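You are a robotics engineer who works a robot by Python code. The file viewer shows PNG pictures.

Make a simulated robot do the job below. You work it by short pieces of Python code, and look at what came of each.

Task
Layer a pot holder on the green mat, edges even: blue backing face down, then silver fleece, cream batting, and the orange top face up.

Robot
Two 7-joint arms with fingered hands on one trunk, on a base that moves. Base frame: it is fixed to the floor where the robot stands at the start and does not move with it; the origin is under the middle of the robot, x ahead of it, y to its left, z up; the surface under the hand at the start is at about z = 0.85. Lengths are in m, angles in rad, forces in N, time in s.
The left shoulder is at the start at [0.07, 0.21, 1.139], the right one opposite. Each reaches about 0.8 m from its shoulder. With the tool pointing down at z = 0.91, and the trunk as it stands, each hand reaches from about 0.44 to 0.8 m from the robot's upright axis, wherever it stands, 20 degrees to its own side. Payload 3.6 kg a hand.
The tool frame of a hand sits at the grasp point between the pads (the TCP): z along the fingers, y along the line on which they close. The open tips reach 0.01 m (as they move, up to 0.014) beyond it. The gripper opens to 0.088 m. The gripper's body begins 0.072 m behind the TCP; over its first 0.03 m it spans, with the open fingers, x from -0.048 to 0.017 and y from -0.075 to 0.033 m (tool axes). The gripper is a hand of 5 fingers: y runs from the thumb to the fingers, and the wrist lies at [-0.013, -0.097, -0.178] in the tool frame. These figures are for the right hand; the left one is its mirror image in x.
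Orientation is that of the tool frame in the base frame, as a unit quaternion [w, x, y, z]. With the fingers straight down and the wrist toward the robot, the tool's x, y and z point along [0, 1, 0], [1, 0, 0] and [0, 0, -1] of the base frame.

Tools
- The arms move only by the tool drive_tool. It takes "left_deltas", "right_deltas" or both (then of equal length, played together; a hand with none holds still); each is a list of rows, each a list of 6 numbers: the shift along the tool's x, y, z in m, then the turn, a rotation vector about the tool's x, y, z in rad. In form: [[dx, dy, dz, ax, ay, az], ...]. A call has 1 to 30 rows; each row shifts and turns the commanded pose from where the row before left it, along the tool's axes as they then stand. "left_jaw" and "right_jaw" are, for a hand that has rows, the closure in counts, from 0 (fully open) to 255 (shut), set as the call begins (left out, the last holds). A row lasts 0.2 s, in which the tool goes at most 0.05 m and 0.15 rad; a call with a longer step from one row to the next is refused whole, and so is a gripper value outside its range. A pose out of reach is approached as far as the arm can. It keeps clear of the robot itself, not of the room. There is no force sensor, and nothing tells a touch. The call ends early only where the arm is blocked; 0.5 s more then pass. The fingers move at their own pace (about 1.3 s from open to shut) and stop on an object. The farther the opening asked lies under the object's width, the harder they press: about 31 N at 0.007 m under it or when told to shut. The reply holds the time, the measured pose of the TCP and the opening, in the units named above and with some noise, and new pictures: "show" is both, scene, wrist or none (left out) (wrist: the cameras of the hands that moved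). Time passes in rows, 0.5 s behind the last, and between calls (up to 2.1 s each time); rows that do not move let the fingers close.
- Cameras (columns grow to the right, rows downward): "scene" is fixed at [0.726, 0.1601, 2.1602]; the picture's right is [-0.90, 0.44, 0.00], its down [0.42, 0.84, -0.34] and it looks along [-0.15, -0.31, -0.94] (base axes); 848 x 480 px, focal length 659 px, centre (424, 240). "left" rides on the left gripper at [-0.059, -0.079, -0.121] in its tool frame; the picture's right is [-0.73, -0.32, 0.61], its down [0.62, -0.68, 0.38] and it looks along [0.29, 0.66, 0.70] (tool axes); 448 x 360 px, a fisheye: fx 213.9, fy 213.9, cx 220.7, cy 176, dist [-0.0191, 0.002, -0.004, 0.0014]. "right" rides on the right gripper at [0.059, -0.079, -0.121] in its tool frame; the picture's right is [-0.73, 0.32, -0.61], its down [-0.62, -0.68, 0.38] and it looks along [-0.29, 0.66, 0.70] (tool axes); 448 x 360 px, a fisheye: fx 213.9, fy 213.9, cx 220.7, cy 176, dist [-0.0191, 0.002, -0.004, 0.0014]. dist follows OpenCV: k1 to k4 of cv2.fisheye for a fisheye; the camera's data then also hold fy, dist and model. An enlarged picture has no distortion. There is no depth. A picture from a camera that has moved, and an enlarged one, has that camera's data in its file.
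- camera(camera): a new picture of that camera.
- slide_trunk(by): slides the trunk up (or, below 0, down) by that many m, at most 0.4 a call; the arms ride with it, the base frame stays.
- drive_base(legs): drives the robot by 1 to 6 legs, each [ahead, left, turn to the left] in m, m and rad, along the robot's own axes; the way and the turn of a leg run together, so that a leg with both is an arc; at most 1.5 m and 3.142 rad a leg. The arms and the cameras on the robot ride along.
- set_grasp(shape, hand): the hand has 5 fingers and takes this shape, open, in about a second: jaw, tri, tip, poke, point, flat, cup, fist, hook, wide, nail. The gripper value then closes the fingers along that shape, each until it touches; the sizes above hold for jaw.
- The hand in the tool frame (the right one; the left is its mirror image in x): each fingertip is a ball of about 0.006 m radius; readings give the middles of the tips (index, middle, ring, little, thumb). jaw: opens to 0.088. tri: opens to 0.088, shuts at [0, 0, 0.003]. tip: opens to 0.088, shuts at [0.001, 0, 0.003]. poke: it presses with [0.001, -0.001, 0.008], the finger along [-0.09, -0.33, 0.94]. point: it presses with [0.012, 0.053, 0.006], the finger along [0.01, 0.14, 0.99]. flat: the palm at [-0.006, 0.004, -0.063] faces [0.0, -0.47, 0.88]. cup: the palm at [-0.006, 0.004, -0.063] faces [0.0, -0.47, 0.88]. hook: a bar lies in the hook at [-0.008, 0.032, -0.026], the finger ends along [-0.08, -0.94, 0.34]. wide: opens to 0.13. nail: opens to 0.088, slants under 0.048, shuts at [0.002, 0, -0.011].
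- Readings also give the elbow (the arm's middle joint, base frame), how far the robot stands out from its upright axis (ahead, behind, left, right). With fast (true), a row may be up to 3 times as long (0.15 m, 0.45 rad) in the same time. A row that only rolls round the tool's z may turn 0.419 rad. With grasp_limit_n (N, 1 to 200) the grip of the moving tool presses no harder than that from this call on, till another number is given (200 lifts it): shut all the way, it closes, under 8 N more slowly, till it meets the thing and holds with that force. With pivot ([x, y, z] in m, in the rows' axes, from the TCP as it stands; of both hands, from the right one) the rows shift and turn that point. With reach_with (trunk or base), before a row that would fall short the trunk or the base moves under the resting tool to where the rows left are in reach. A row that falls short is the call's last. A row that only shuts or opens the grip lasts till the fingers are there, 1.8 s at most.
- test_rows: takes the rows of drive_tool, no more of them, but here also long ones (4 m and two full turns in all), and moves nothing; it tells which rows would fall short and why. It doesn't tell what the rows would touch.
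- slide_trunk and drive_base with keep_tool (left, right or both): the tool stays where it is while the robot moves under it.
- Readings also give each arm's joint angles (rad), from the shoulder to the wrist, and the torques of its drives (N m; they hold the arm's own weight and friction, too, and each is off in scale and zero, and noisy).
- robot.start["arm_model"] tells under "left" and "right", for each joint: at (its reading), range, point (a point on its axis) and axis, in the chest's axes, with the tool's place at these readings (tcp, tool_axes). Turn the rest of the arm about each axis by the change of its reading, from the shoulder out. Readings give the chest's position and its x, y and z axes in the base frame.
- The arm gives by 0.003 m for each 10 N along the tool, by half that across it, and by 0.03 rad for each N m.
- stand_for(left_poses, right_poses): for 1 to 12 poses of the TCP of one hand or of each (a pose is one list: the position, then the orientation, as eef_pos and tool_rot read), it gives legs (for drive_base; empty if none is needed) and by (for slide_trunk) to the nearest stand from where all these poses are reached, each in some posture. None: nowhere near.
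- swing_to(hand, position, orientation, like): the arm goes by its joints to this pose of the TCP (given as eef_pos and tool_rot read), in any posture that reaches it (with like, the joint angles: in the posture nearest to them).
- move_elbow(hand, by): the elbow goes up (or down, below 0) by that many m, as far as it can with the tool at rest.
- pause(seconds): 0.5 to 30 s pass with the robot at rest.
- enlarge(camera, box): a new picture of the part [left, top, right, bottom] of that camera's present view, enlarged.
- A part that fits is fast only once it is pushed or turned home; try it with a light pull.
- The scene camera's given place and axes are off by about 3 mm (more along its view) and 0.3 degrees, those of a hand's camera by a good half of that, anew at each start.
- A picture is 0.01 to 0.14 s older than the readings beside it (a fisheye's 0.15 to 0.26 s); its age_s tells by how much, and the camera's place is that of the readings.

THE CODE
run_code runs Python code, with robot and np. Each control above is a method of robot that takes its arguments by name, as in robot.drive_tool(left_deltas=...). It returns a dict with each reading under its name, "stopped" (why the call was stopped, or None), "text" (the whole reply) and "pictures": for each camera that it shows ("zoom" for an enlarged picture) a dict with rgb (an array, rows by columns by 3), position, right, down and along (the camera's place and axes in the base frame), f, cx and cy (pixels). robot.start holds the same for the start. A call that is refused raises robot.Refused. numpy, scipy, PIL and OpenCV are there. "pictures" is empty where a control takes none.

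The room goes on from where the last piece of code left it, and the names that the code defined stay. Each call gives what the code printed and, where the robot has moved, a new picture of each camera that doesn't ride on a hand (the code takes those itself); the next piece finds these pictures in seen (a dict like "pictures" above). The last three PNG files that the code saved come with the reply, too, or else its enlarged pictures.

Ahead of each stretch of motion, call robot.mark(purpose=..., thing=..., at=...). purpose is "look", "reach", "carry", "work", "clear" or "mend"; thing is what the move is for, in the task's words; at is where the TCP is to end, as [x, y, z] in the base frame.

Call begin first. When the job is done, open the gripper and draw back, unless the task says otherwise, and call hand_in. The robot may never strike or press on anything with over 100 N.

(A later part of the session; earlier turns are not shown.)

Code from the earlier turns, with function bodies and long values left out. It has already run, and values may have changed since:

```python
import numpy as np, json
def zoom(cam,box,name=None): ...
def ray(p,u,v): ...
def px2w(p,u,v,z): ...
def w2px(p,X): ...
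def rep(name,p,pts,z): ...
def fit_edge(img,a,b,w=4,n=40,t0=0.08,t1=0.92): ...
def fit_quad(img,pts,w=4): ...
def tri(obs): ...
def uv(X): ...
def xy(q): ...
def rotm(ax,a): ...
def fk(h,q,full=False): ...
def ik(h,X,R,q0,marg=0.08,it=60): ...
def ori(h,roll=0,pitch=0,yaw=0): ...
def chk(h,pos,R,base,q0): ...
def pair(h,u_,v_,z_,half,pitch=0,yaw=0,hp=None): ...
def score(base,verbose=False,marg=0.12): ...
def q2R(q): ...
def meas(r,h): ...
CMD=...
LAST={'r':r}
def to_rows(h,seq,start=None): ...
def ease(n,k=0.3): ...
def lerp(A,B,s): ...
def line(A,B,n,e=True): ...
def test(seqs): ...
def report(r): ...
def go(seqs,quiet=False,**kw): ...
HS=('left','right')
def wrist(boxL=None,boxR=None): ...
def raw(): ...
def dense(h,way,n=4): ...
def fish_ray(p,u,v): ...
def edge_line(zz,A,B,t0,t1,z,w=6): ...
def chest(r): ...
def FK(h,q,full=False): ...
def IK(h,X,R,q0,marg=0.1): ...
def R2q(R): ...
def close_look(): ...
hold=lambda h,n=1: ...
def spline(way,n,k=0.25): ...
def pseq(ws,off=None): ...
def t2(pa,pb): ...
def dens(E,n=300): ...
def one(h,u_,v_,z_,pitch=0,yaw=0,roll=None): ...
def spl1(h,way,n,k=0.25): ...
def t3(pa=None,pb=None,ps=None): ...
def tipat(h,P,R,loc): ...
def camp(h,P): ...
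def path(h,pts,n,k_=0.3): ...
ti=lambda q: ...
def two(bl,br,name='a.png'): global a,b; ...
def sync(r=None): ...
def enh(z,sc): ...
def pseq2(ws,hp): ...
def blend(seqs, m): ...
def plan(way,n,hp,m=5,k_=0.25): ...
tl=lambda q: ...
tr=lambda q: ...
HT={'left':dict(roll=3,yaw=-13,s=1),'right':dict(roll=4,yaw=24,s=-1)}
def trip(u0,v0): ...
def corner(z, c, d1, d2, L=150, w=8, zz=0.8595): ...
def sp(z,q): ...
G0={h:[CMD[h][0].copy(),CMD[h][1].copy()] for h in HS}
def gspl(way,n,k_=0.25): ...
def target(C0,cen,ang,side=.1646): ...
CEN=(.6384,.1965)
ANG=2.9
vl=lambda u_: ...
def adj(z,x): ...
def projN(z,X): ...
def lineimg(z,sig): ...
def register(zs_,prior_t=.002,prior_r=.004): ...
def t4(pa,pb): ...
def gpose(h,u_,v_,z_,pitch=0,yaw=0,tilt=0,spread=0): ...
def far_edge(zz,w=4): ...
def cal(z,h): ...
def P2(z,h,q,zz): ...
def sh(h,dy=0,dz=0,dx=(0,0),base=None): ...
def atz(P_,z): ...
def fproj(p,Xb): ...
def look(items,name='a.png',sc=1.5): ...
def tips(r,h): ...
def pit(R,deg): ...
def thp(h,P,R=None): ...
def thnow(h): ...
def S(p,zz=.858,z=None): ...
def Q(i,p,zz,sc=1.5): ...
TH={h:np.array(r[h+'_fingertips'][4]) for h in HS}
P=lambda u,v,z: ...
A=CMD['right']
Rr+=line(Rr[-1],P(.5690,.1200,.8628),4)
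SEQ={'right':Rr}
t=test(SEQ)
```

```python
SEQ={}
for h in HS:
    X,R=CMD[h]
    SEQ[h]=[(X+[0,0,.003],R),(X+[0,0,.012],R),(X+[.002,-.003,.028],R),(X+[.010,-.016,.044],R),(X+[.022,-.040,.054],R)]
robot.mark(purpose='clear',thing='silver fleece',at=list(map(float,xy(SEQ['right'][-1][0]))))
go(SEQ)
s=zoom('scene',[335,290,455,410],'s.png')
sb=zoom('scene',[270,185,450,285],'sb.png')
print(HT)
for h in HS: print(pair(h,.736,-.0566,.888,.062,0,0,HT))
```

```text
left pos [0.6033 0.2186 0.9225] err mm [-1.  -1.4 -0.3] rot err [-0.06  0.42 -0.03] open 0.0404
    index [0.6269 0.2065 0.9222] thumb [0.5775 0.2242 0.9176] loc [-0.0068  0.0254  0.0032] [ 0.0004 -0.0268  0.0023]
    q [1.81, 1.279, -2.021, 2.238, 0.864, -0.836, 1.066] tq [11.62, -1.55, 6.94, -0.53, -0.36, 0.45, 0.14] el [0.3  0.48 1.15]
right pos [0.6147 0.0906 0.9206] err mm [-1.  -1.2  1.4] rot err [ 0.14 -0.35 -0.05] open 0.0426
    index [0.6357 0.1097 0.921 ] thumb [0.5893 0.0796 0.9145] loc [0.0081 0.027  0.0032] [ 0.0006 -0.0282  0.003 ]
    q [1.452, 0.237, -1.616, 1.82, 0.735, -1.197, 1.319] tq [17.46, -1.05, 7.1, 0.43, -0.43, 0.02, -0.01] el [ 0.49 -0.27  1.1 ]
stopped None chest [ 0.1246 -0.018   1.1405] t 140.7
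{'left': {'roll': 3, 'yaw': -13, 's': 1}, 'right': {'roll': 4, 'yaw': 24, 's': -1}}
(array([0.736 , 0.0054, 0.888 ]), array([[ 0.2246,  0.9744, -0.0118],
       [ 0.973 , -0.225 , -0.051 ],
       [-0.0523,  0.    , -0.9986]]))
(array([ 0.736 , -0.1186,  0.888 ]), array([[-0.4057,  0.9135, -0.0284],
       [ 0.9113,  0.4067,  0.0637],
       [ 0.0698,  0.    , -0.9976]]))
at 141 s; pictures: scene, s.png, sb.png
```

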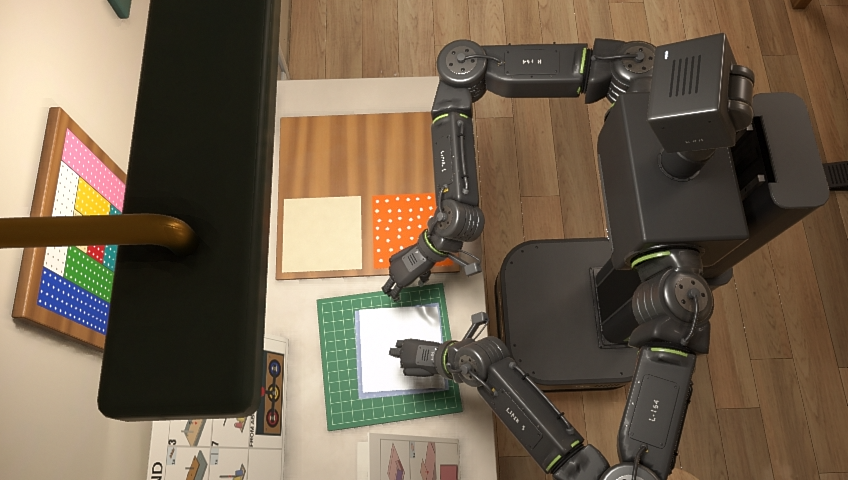

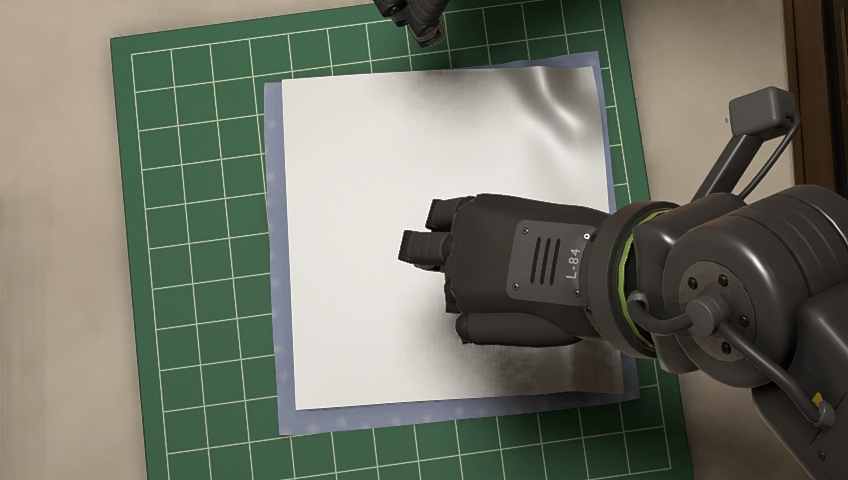

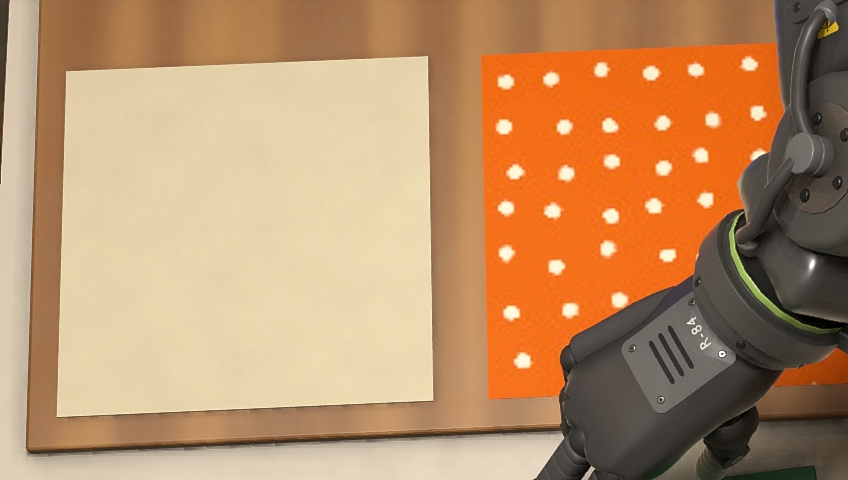

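```python
for nm,p,zz in [('sFR',(282,79),.858),('sFL',(296,409),.858),('sNR',(592,67),.858),('sNL',(623,394),.858),('bFR',(264,83),.856),('bFL',(279,435),.856),('bNR',(598,52),.856),('bNL',(639,398),.856)]:
    print(nm,S(p,zz))
for nm,p in [('cFR',(66,71)),('cNR',(428,56)),('cNL',(433,401)),('cFL',(57,416))]: print(nm,S(p,.8595,sb))
TH['left']=np.array([0.0004,-0.0268,0.0023])
PL=lambda u,v,z: thp('left',np.array([u,v,z])-np.array([-.0007,-.0005,0]))
L=[PL(.592,.219,.916),PL(.622,.210,.911),PL(.655,.201,.902),PL(.678,.196,.889),PL(.688,.194,.876),PL(.689,.194,.867),PL(.689,.194,.8640),PL(.689,.194,.8638)]
L+=line(L[-1],PL(.6915,.1986,.8638),4)
L+=[PL(.6915,.1986,.8645),PL(.6915,.1986,.868),PL(.6915,.1986,.880),PL(.6925,.1956,.897),PL(.696,.182,.910)]
Rr=line(CMD['right'],pair('right',.736,-.0566,.900,.062,0,0,HT),len(L))
SEQ={'left':L,'right':Rr}
t=test(SEQ)
if 'every row' in t['text']:
    robot.mark(purpose='mend',thing='silver fleece',at=list(map(float,xy(L[11][0]))))
    go(SEQ,right_jaw=168)
    s=zoom('scene',[335,290,455,410],'s.png')
    Z=look([('left',(.70,.12,.858),60),('left',(.64,.2,.858),110),('right',(.72,-.12,.86),50),('right',(.72,.2,.862),50)])
```

```text
sFR [0.7162 0.1112 0.858 ]
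sFL [0.7113 0.2754 0.858 ]
sNR [0.5593 0.112  0.858 ]
sNL [0.5526 0.2754 0.858 ]
bFR [0.7255 0.1124 0.856 ]
bFL [0.7199 0.2872 0.856 ]
bNR [0.5558 0.1039 0.856 ]
bNL [0.5449 0.2774 0.856 ]
cFR [ 0.8751 -0.139   0.8595]
cNR [ 0.7103 -0.139   0.8595]
cNL [0.7101 0.026  0.8595]
cFL [0.8746 0.0255 0.8595]
every row is in reach
left fingertips at the last pose, as now bent (base frame): [[0.75, -0.15, 0.914], [0.758, -0.139, 0.913], [0.739, -0.104, 0.959], [0.743, -0.096, 0.963], [0.711, -0.114, 0.908]]
right fingertips at the last pose, as now bent (base frame): [[0.652, -0.397, 0.899], [0.651, -0.412, 0.898], [0.619, -0.43, 0.945], [0.618, -0.44, 0.951], [0.597, -0.405, 0.898]]
left pos [0.7222 0.1767 0.9139] err mm [-0.3 -0.2 -1.2] rot err [-0.14  0.33 -0.03] open 0.0395
    index [0.7458 0.1646 0.9136] thumb [0.6962 0.1831 0.908 ] loc [-0.0068  0.0254  0.0032] [ 0.0012 -0.0273  0.0031]
    q [1.77, 0.874, -2.03, 1.763, 1.009, -0.688, 1.042] tq [17.32, -0.34, 7.28, -2.01, -0.27, 0.51, 0.06] el [0.41 0.41 1.17]
right pos [ 0.7351 -0.12    0.9017] err mm [-0.9 -1.4  1.7] rot err [ 0.37 -0.11 -0.05] open 0.0293
    index [ 0.7501 -0.1041  0.8996] thumb [ 0.7153 -0.1285  0.8986] loc [0.0083 0.0202 0.0028] [ 0.0001 -0.0215  0.003 ]
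    q [1.464, 0.651, -1.613, 1.548, 1.183, -0.866, 0.635] tq [18.53, 0.48, 7.16, 0.17, -0.21, 0.23, 0.04] el [ 0.45 -0.39  1.11]
stopped None chest [ 0.1247 -0.0178  1.1427] t 145.1
at 145 s; pictures: scene, s.png, a.png
```

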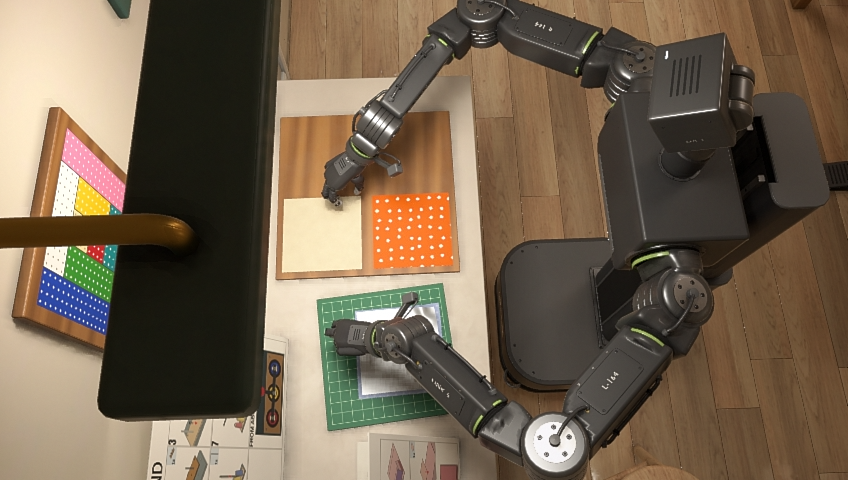

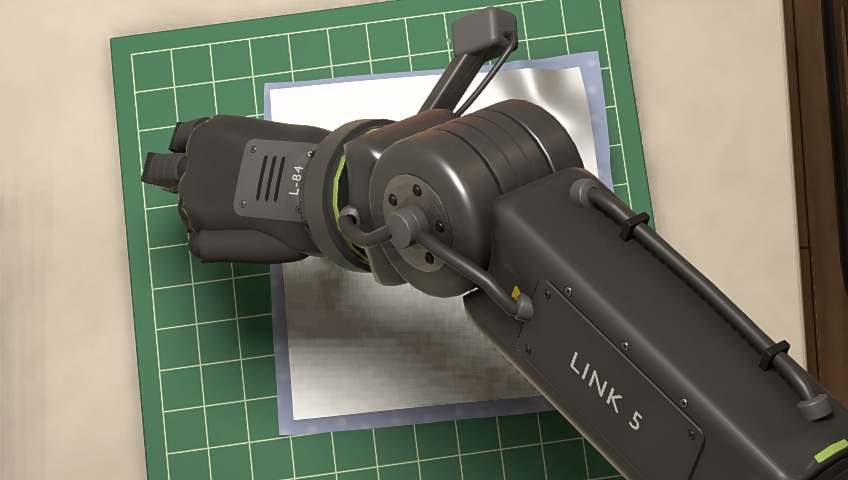

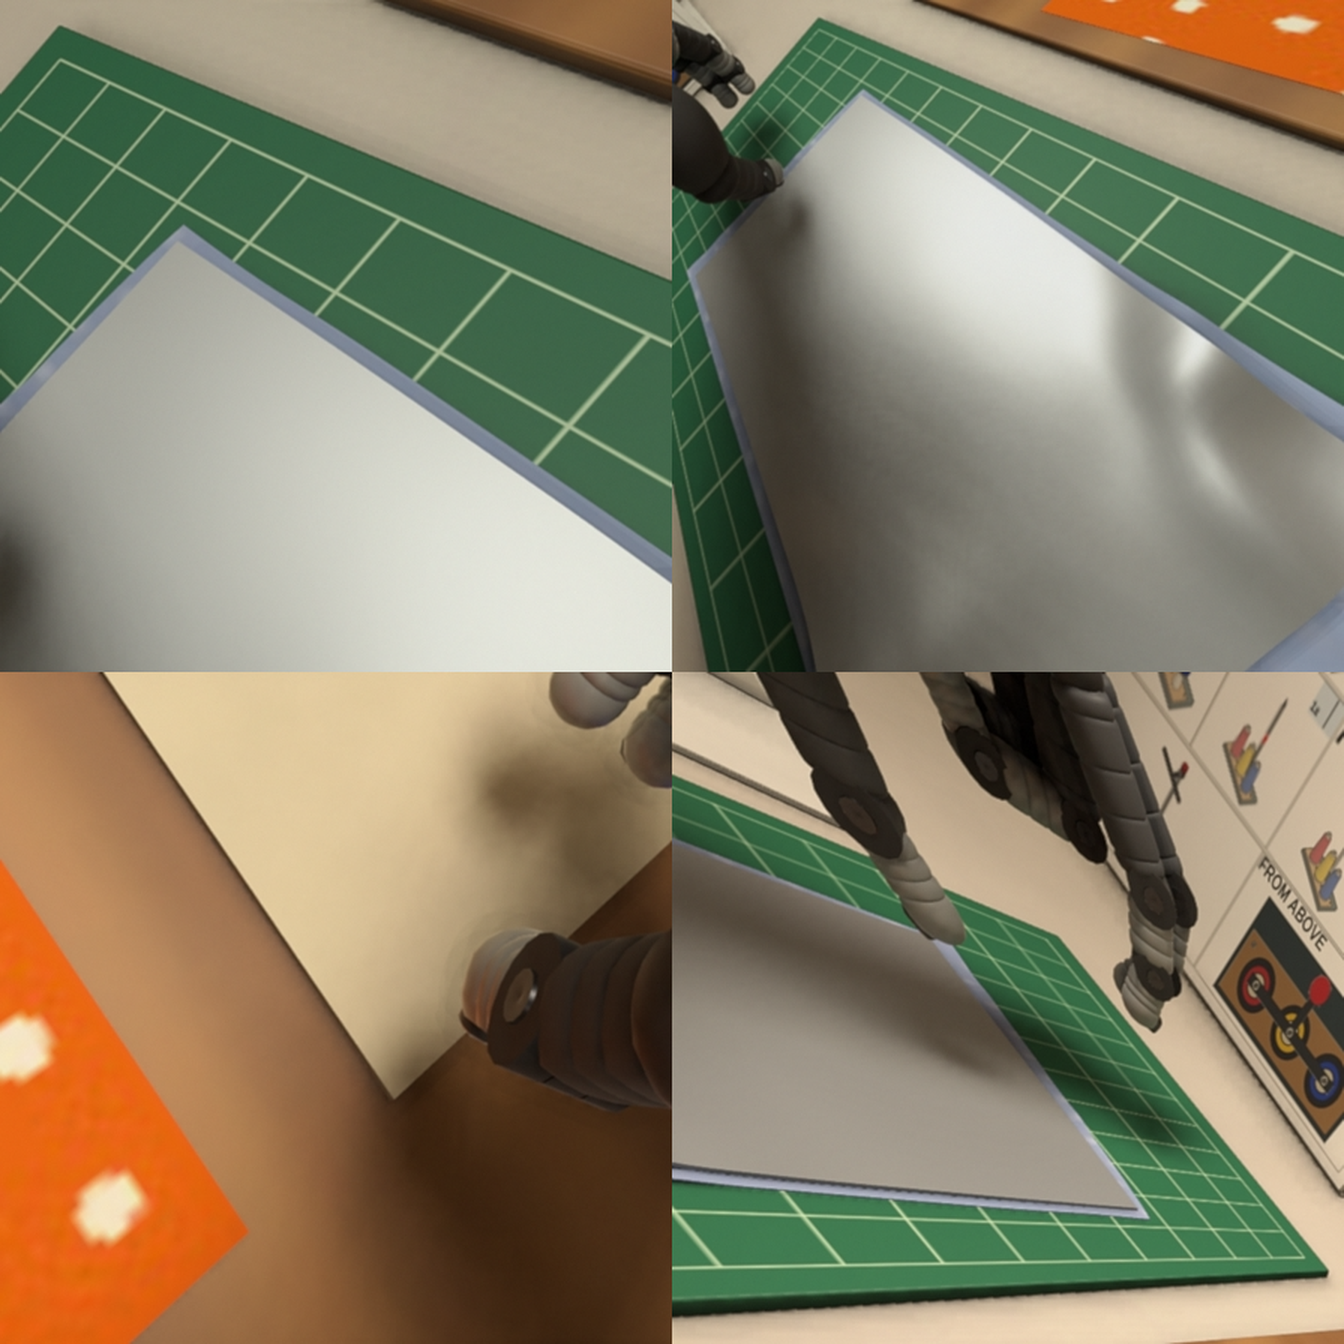

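```python
for nm,p,zz in [('sFR',(270,90),.858),('sFL',(293,420),.858),('sNR',(581,67),.858)]: print(nm,S(p,zz))
U0,V0=.7368,-.0560
Pz=lambda h,z: pair(h,U0,V0,z,.0615,0,0,HT)
L=line(CMD['left'],Pz('left',.896),8,False)
# smooth start, slight arc
A=CMD['left']; B=Pz('left',.892)
ts=[.10,.24,.41,.58,.74,.87,.96,1.0]
L=[]
for t_ in ts:
    X,R=lerp(A,B,t_); X=X+[0,0,.012*np.sin(np.pi*t_)]; L.append((X,R))
L+=[Pz('left',z) for z in (.880,.872,.8680,.8665)]
Rr=line(CMD['right'],Pz('right',.891),8)+[Pz('right',z) for z in (.879,.871,.8670,.8652)]
SEQ={'left':L,'right':Rr}
t=test(SEQ)
if 'every row' in t['text']:
    robot.mark(purpose='reach',thing='cream batting',at=list(map(float,xy(L[-1][0]))))
    go(SEQ,left_jaw=168)
    s=zoom('scene',[335,290,455,410],'s.png')
    Z=look([('right',(.73,.005,.862),40),('left',(.73,.005,.862),48),('left',(.73,-.118,.862),40),('right',(.73,-.118,.862),48)])
```

```text
sFR [0.7223 0.1167 0.858 ]
sFL [0.7128 0.2806 0.858 ]
sNR [0.5648 0.1118 0.858 ]
every row is in reach
left fingertips at the last pose, as now bent (base frame): [[0.693, -0.313, 0.862], [0.702, -0.302, 0.861], [0.687, -0.27, 0.911], [0.692, -0.262, 0.915], [0.656, -0.275, 0.862]]
right fingertips at the last pose, as now bent (base frame): [[0.647, -0.396, 0.864], [0.648, -0.411, 0.863], [0.62, -0.429, 0.911], [0.619, -0.439, 0.916], [0.605, -0.405, 0.863]]
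left pos [0.7378 0.0047 0.8683] err mm [ 1.  -0.8  1.8] rot err [ 0.05 -0.37  0.22] open 0.0308
    index [ 0.7561 -0.0073  0.8652] thumb [0.7177 0.0088 0.8663] loc [-0.0075  0.0204  0.0036] [-0.0004 -0.0205  0.0019]
    q [1.621, 0.361, -1.957, 1.461, 1.035, -0.82, 1.215] tq [13.32, -1.08, 2.57, -0.66, 0.69, 0.13, 0.05] el [0.49 0.28 1.15]
right pos [ 0.7365 -0.1189  0.8691] err mm [-0.3 -1.4  3.9] rot err [ 0.48 -0.15 -0.05] open 0.029
    index [ 0.7516 -0.1029  0.8671] thumb [ 0.7178 -0.1276  0.8664] loc [0.0083 0.0202 0.0028] [-0.0006 -0.0207  0.0025]
    q [1.401, 0.63, -1.623, 1.508, 1.131, -0.812, 0.641] tq [15.07, 0.37, 4.21, -0.03, -0.08, -0.19, -0.03] el [ 0.45 -0.39  1.09]
stopped None chest [ 0.123  -0.0186  1.1425] t 148.1
at 148 s; pictures: scene, s.png, a.png
```

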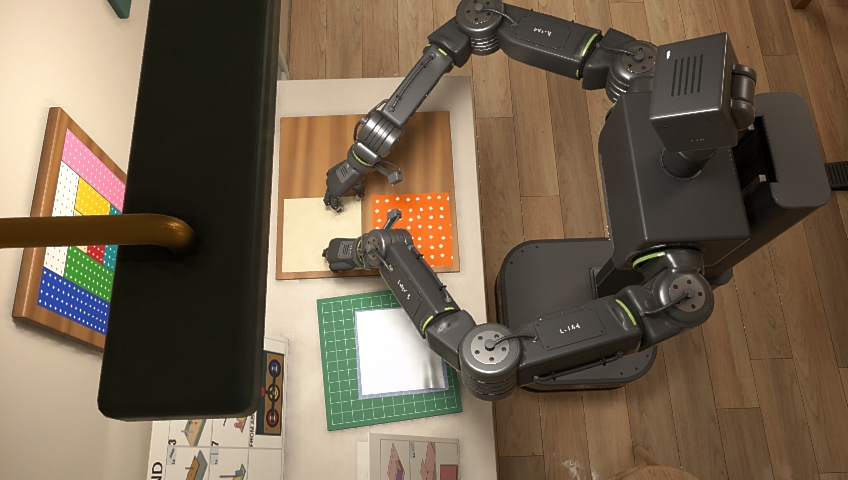

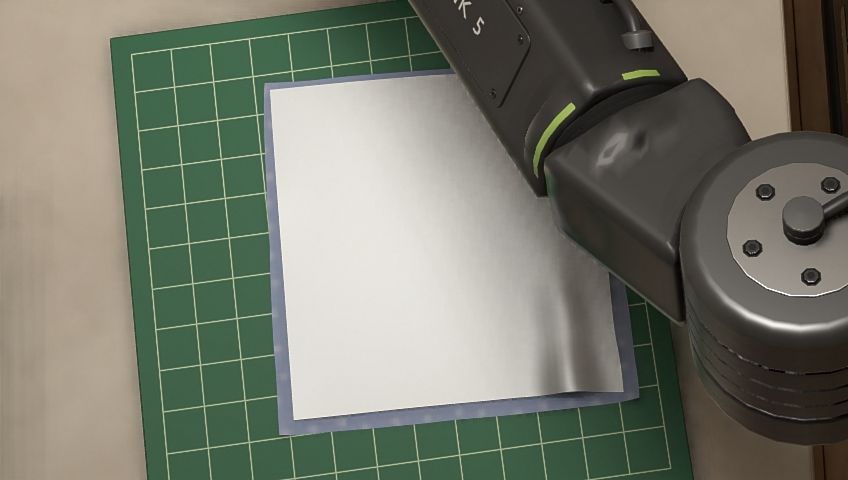

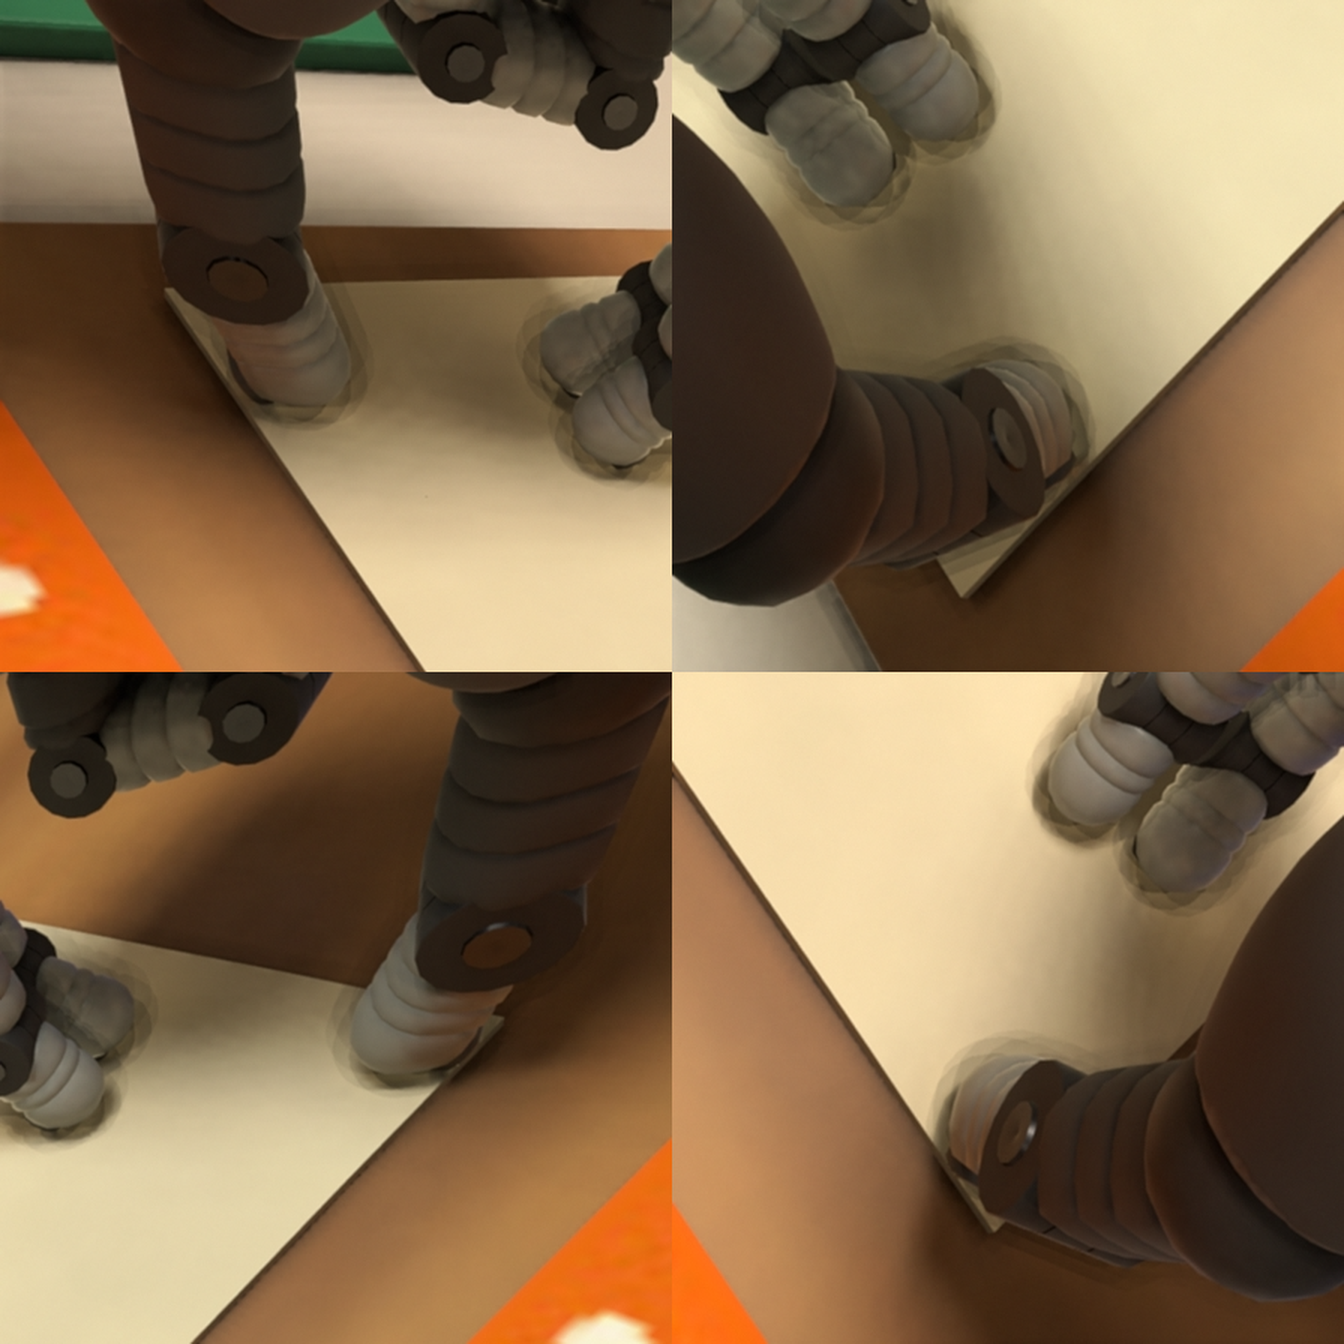

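```python
SEQ={}
for h,dv in (('left',-.003),('right',.005)):
    A=CMD[h]; B=(A[0]+[0,dv,0],A[1])
    SEQ[h]=line(A,B,4)+[B]*2
robot.mark(purpose='reach',thing='cream batting',at=list(map(float,xy(SEQ['left'][-1][0]))))
go(SEQ,left_jaw=255,right_jaw=255,grasp_limit_n=10)
sb=zoom('scene',[270,185,450,285],'sb.png')
Z=look([('right',(.73,.005,.868),40),('left',(.73,.005,.868),48),('left',(.73,-.118,.868),40),('right',(.73,-.118,.868),48)])
```

```text
left pos [0.7384 0.0005 0.8698] err mm [ 1.6 -2.   3.3] rot err [-0.05 -0.14  0.21] open 0.0
    index [ 0.7391 -0.0075  0.8661] thumb [0.7269 0.0036 0.8667] loc [-0.0074  0.0024  0.0041] [ 0.0007 -0.0119  0.003 ]
    q [1.621, 0.353, -1.951, 1.449, 1.044, -0.822, 1.208] tq [12.54, 0.25, 1.28, -0.39, 0.67, -0.36, 0.0] el [0.49 0.27 1.15]
right pos [ 0.736  -0.1131  0.87  ] err mm [-0.8 -0.6  4.8] rot err [ 0.54 -0.3   0.03] open 0.0
    index [ 0.7311 -0.1043  0.8676] thumb [ 0.7291 -0.1158  0.8661] loc [ 0.0098 -0.0009  0.0031] [ 0.     -0.0074  0.0038]
    q [1.403, 0.618, -1.621, 1.506, 1.124, -0.817, 0.653] tq [13.44, 1.28, 3.04, -0.25, -0.1, -0.45, -0.08] el [ 0.45 -0.39  1.1 ]
stopped None chest [ 0.1227 -0.0187  1.1424] t 149.9
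at 150 s; pictures: scene, sb.png, a.png
```

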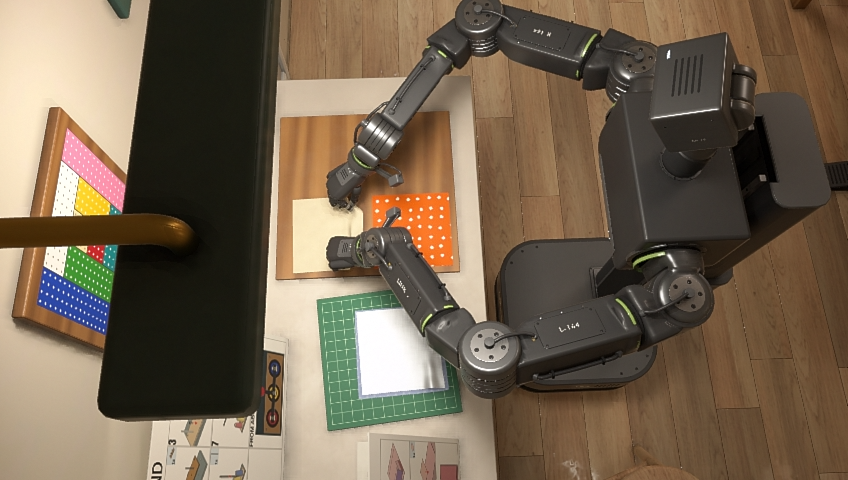

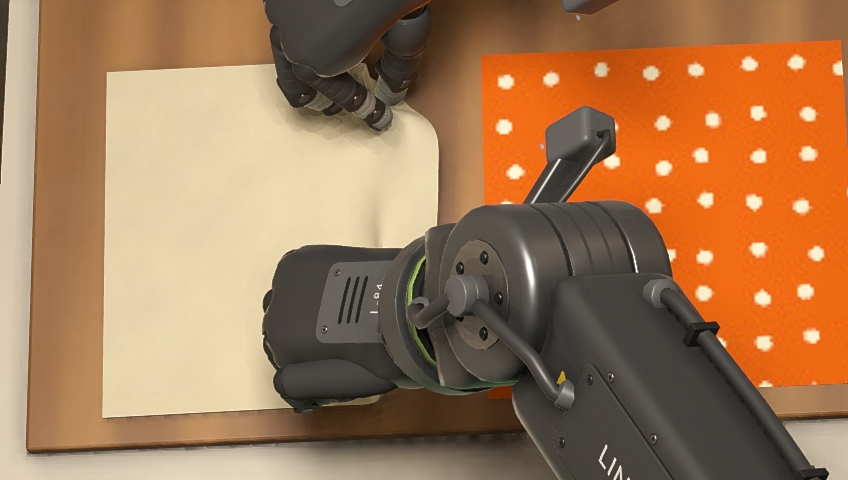

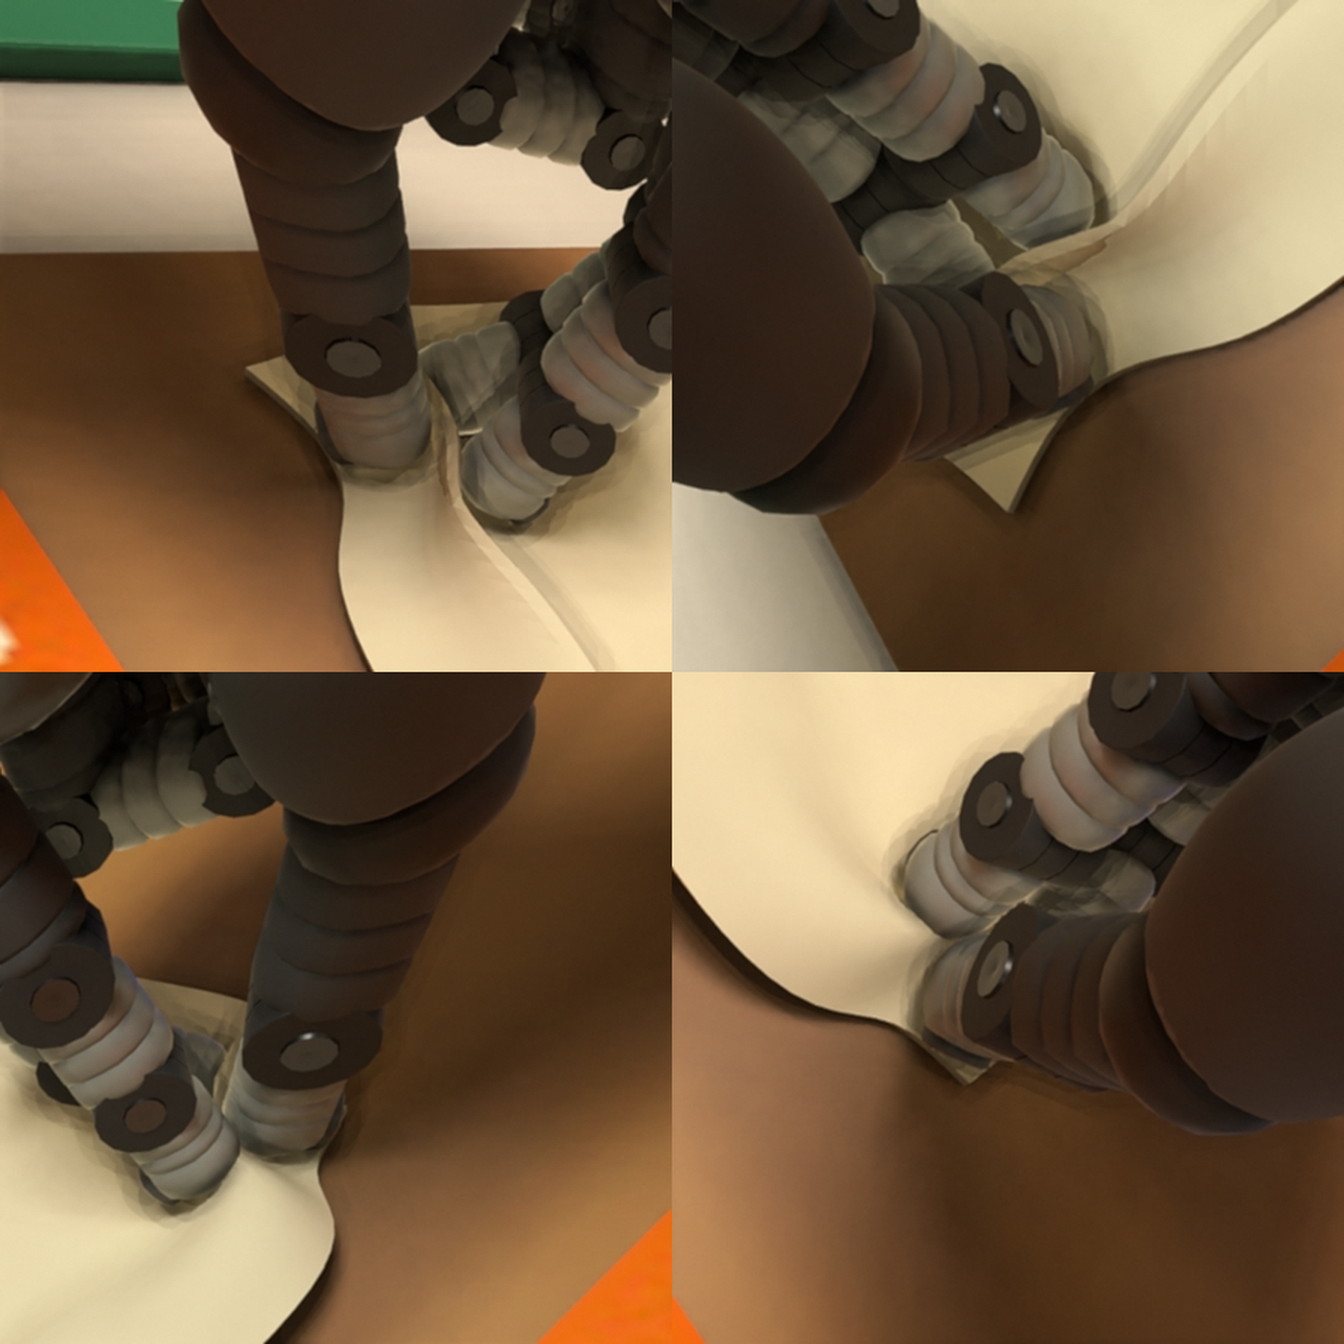

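```python
C0=(uv(px2w(sb,107,72,.8595))[:2],uv(px2w(sb,103,417,.8595))[:2]); print(C0)
r=LAST['r']
print(G0)
G0={h:[CMD[h][0].copy(),CMD[h][1].copy()] for h in HS}
GM={h:meas(r,h)[0] for h in HS}
mid=(G0['left'][0]+G0['right'][0])/2; print(mid)
for h in HS: print(gpose(h,mid[0],mid[1],mid[2]),G0[h])
print(target(C0,np.array([.6375,.1958]),2.6))
print(gspl([(mid[0],mid[1],mid[2],0,0,0,0),(mid[0]+.004,mid[1],.92,5,0,0,0)],3))
```

```text
(array([ 0.8565, -0.1377]), array([0.8544, 0.0268]))
{'left': [array([ 0.5475, -0.1865,  0.8672]), array([[ 0.2246,  0.9744, -0.0118],
       [ 0.973 , -0.225 , -0.051 ],
       [-0.0523,  0.    , -0.9986]])], 'right': [array([ 0.5485, -0.2995,  0.8665]), array([[-0.4057,  0.9135, -0.0284],
       [ 0.9113,  0.4067,  0.0637],
       [ 0.0698,  0.    , -0.9976]])]}
[ 0.7368 -0.055   0.8659]
(array([0.7368, 0.0025, 0.8665]), array([[ 0.2246,  0.9744, -0.0118],
       [ 0.973 , -0.225 , -0.051 ],
       [-0.0523,  0.    , -0.9986]])) [array([0.7368, 0.0025, 0.8665]), array([[ 0.2246,  0.9744, -0.0118],
       [ 0.973 , -0.225 , -0.051 ],
       [-0.0523,  0.    , -0.9986]])]
(array([ 0.7368, -0.1125,  0.8652]), array([[-0.4057,  0.9135, -0.0284],
       [ 0.9113,  0.4067,  0.0637],
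       [ 0.0698,  0.    , -0.9976]])) [array([ 0.7368, -0.1125,  0.8652]), array([[-0.4057,  0.9135, -0.0284],
       [ 0.9113,  0.4067,  0.0637],
       [ 0.0698,  0.    , -0.9976]])]
Traceback (most recent call last):
  File "code102", line 8, in <module>
    print(target(C0,np.array([.6375,.1958]),2.6))
          ~~~~~~^^^^^^^^^^^^^^^^^^^^^^^^^^^^^^^^
  File "code70", line 11, in target
    d=mid-fm;d[2]=0;m=ft+rotm([0,0,1],np.radians(ang-a0))@d
      ~~~^~~
ValueError: operands could not be broadcast together with shapes (3,) (2,)
at 150 s; pictures: none, as the robot has not moved
```

```python
C0=(uv(px2w(sb,107,72,.8595)),uv(px2w(sb,103,417,.8595)))
print(CEN,ANG)
CEN=np.array([.6378,.1958]+([CEN[2]] if len(CEN)>2 else [])); ANG=2.6
tg=target(C0,CEN,ANG); print(tg)
o=gspl([(mid[0],mid[1],mid[2],0,0,0,0),(mid[0]+.004,mid[1],.92,5,0,0,0)],3)
print(type(o), o if not isinstance(o,dict) else {h:[np.round(x[0],4) for x in o[h]] for h in o})
```

```text
(0.6384, 0.1965) 2.9
(np.float64(0.601421528907285), np.float64(0.19602255779858238), np.float64(1.8970184779006076), array([0.72  , 0.1995, 0.    ]))
<class 'dict'> {'left': [array([0.738 , 0.0025, 0.8826]), array([0.7396, 0.0025, 0.9046]), array([0.7407, 0.0025, 0.9206])], 'right': [array([ 0.738 , -0.1125,  0.8813]), array([ 0.7397, -0.1125,  0.9033]), array([ 0.7409, -0.1125,  0.9194])]}
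at 150 s; pictures: none, as the robot has not moved
```

```python
SEQ=gspl([(mid[0],mid[1],mid[2],0,0,0,0),(mid[0]+.001,mid[1],.878,1,0,0,0),(mid[0]+.008,mid[1],.918,5,0,0,0)],6)
robot.mark(purpose='carry',thing='cream batting',at=list(map(float,xy(SEQ['left'][-1][0]))))
go(SEQ)
sb=zoom('scene',[270,185,450,285],'sb.png')
Z=look([('right',(.745,.005,.915),45),('left',(.745,.005,.915),55),('left',(.745,-.113,.915),45),('right',(.745,-.113,.915),55)])
```

```text
left pos [0.743  0.0021 0.9166] err mm [-1.7 -0.4 -2. ] rot err [0.22 0.16 0.03] open 0.0
    index [ 0.7436 -0.0079  0.9145] thumb [0.7352 0.0035 0.913 ] loc [-0.0095  0.0026  0.0026] [-0.0003 -0.0082  0.003 ]
    q [1.73, 0.384, -1.955, 1.539, 1.016, -0.857, 1.257] tq [20.78, 2.3, 6.81, -2.26, -0.38, 0.12, 0.08] el [0.49 0.28 1.18]
right pos [ 0.7439 -0.1141  0.9188] err mm [-0.9 -1.6  1.4] rot err [ 0.49 -0.21  0.22] open 0.0
    index [ 0.7406 -0.1062  0.9168] thumb [ 0.7376 -0.1181  0.9146] loc [0.0085 0.     0.0024] [-0.0012 -0.0078  0.0035]
    q [1.494, 0.656, -1.616, 1.592, 1.089, -0.845, 0.703] tq [19.05, 1.36, 7.25, -0.42, -0.34, 0.03, -0.07] el [ 0.45 -0.39  1.12]
stopped None chest [ 0.1259 -0.018   1.1376] t 152.5
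at 153 s; pictures: scene, sb.png, a.png
```

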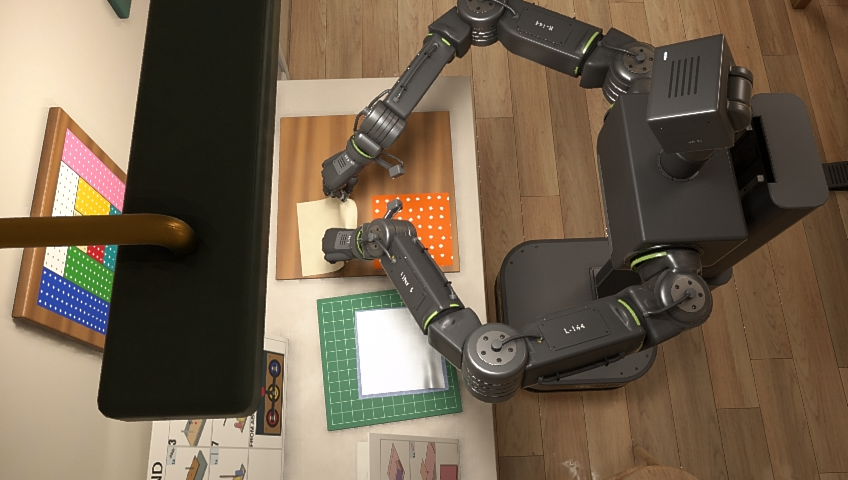

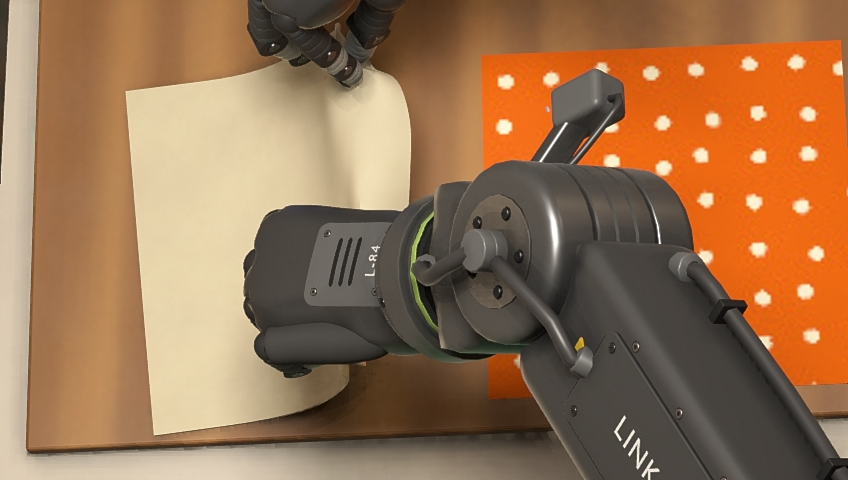

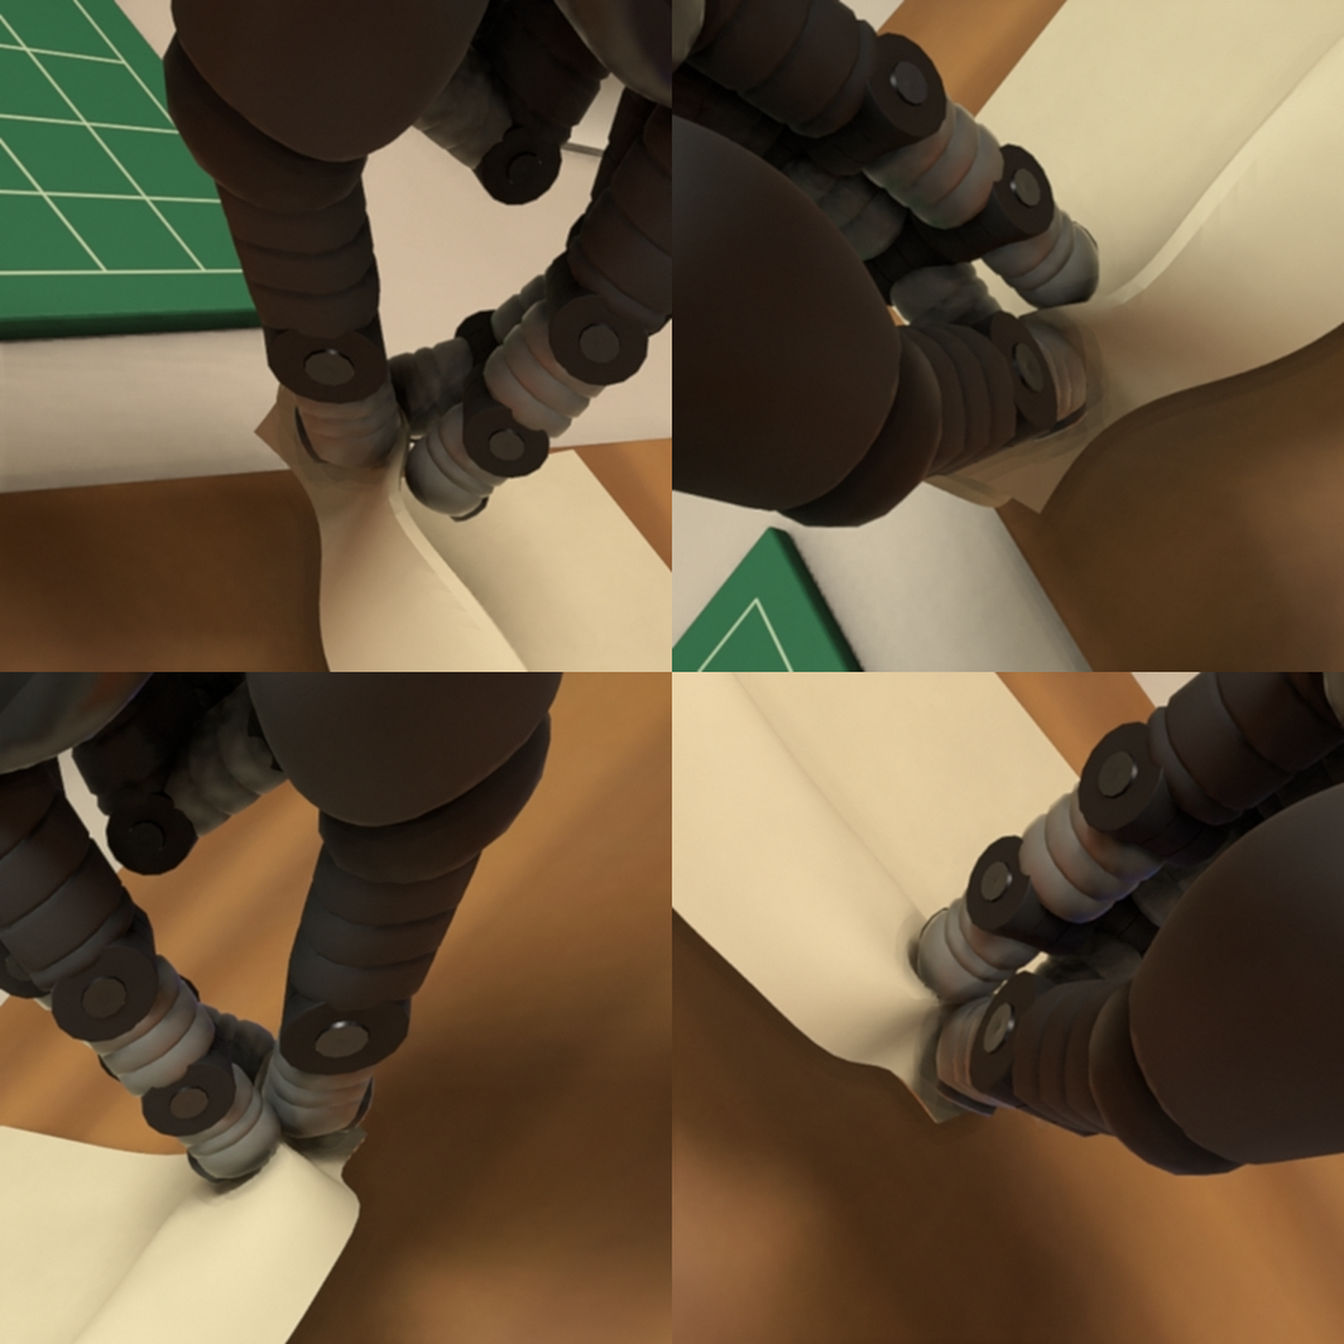

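```python
print(S((125,91),.8595,sb),S((153,435),.8595,sb))
tu,tv,yw,fm=tg
vl_=lambda u: tv+(u-tu)*np.tan(np.radians(ANG))
W=[(mid[0]+.008,mid[1],.918,5,0,0,0),(.762,mid[1],.965,8,0,0,0),(.768,-.045,1.012,10,0,0,0),(.755,.02,1.040,10,.5,0,0),(.715,.135,1.042,10,1.4,0,0),(.692,vl_(.692),1.028,10,yw,0,0)]
SEQ=gspl(W,20)
W2=[W[-1],(.722,vl_(.722),1.002,10,yw,0,0),(.69,vl_(.69),.98,10,yw,0,0),(.66,vl_(.66),.955,8,yw,0,0),(.63,vl_(.63),.92,6,yw,0,0),(tu,tv,.875,5,yw,0,0)]
S2=gspl(W2,9)
t=test({h:SEQ[h]+S2[h] for h in HS})
if 'every row' in t['text']:
    robot.mark(purpose='carry',thing='cream batting',at=list(map(float,xy(SEQ['left'][-1][0]))))
    go(SEQ)
    s=zoom('scene',[325,280,465,420],'s.png')
    Z=look([('left',(.69,.18,.93),120),('right',(.69,.22,.93),120)],sc=1.7)
```

```text
[ 0.8481 -0.1279  0.8595] [0.8324 0.036  0.8595]
every row is in reach
left fingertips at the last pose, as now bent (base frame): [[0.648, -0.018, 0.873], [0.658, -0.005, 0.872], [0.657, 0.015, 0.929], [0.662, 0.024, 0.932], [0.644, -0.005, 0.871]]
right fingertips at the last pose, as now bent (base frame): [[0.608, -0.108, 0.874], [0.614, -0.124, 0.873], [0.6, -0.14, 0.93], [0.599, -0.15, 0.934], [0.6, -0.118, 0.872]]
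left pos [0.6902 0.258  1.028 ] err mm [ 0.2  0.4 -0.6] rot err [ 0.03  0.32 -0.1 ] open 0.0
    index [0.691  0.2489 1.0256] thumb [0.6827 0.2592 1.0237] loc [-0.0088  0.0022  0.0029] [-0.0003 -0.0082  0.003 ]
    q [1.993, 1.171, -1.929, 1.911, 1.258, -0.86, 0.695] tq [14.78, -4.35, 7.59, -2.34, -0.22, 0.4, 0.12] el [0.33 0.46 1.19]
right pos [0.6931 0.1417 1.0293] err mm [-1.  -1.   1.9] rot err [ 0.12 -0.08 -0.13] open 0.0
    index [0.6897 0.1495 1.0269] thumb [0.6872 0.1374 1.0246] loc [0.0085 0.     0.0024] [-0.0012 -0.0078  0.0035]
    q [1.698, 0.014, -1.569, 1.379, 1.012, -1.131, 1.058] tq [18.53, 2.26, 6.49, -0.55, -0.5, -0.01, 0.0] el [ 0.49 -0.2   1.18]
stopped None chest [ 0.125  -0.0161  1.1409] t 157.8
at 158 s; pictures: scene, s.png, a.png
```

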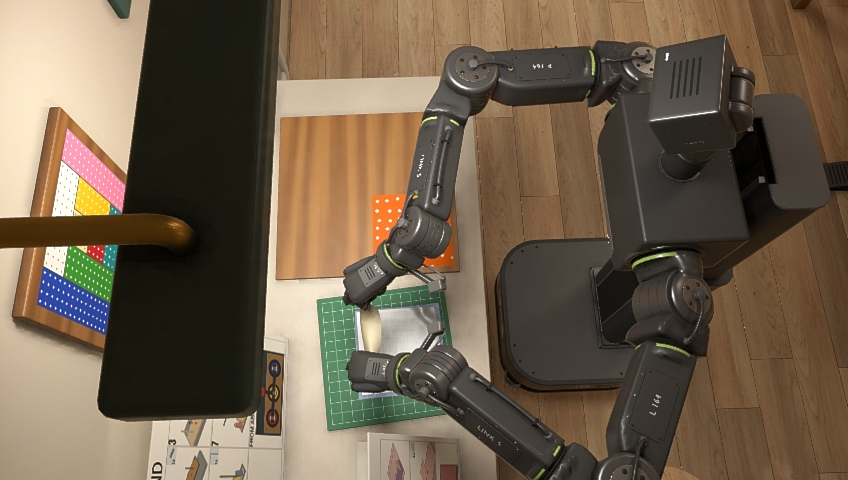

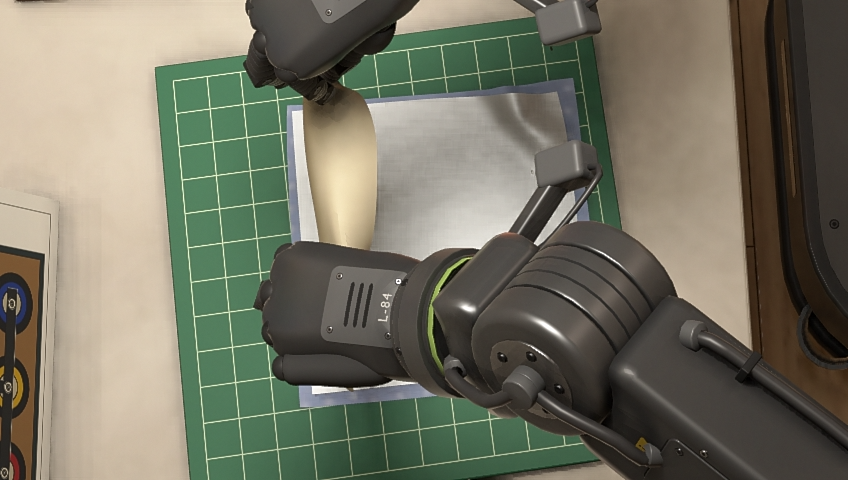

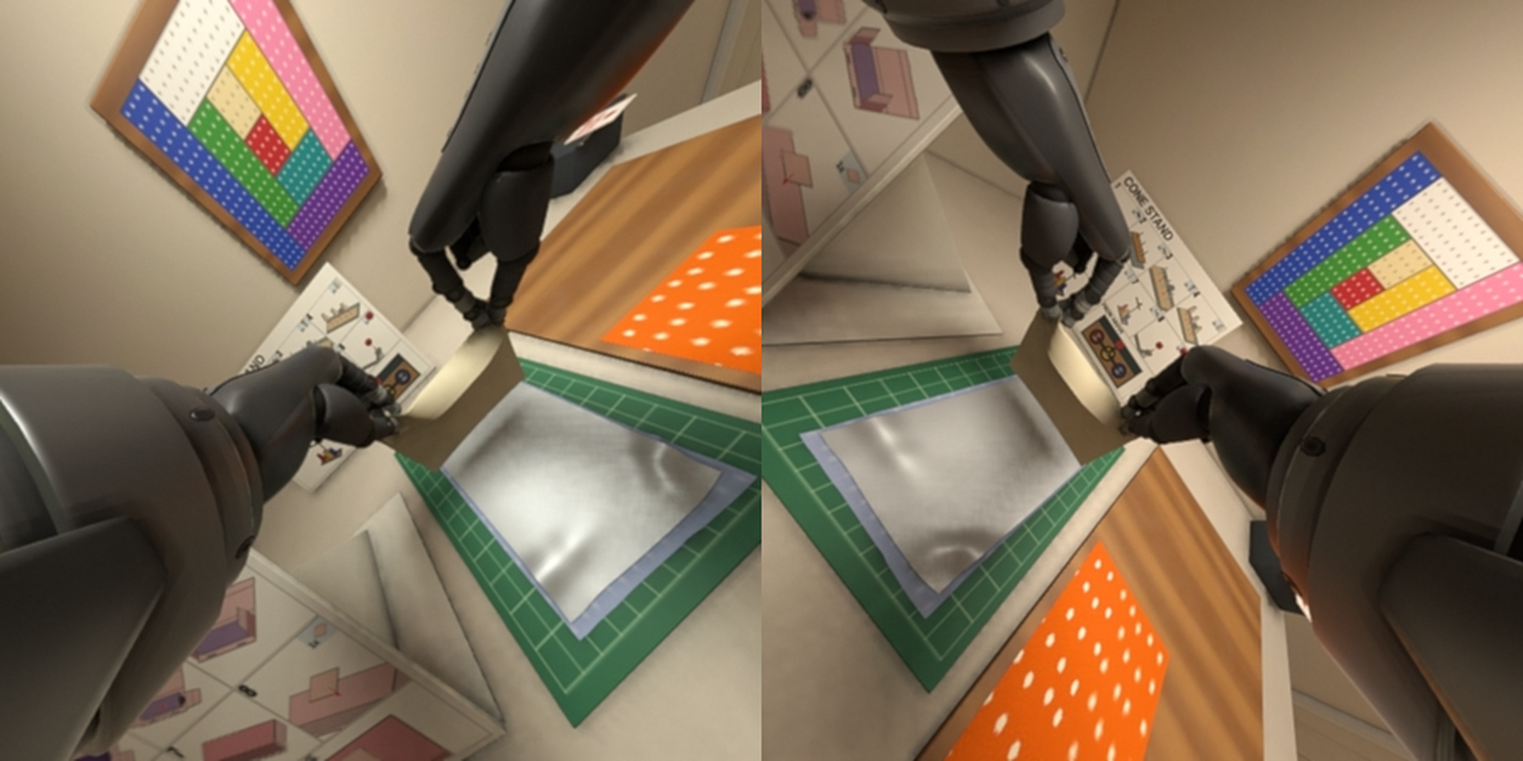

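```python
Z=look([('left',(.695,.2,.885),50),('right',(.695,.2,.885),50)],sc=1.7)
```

```text
at 158 s; pictures: a.png
```

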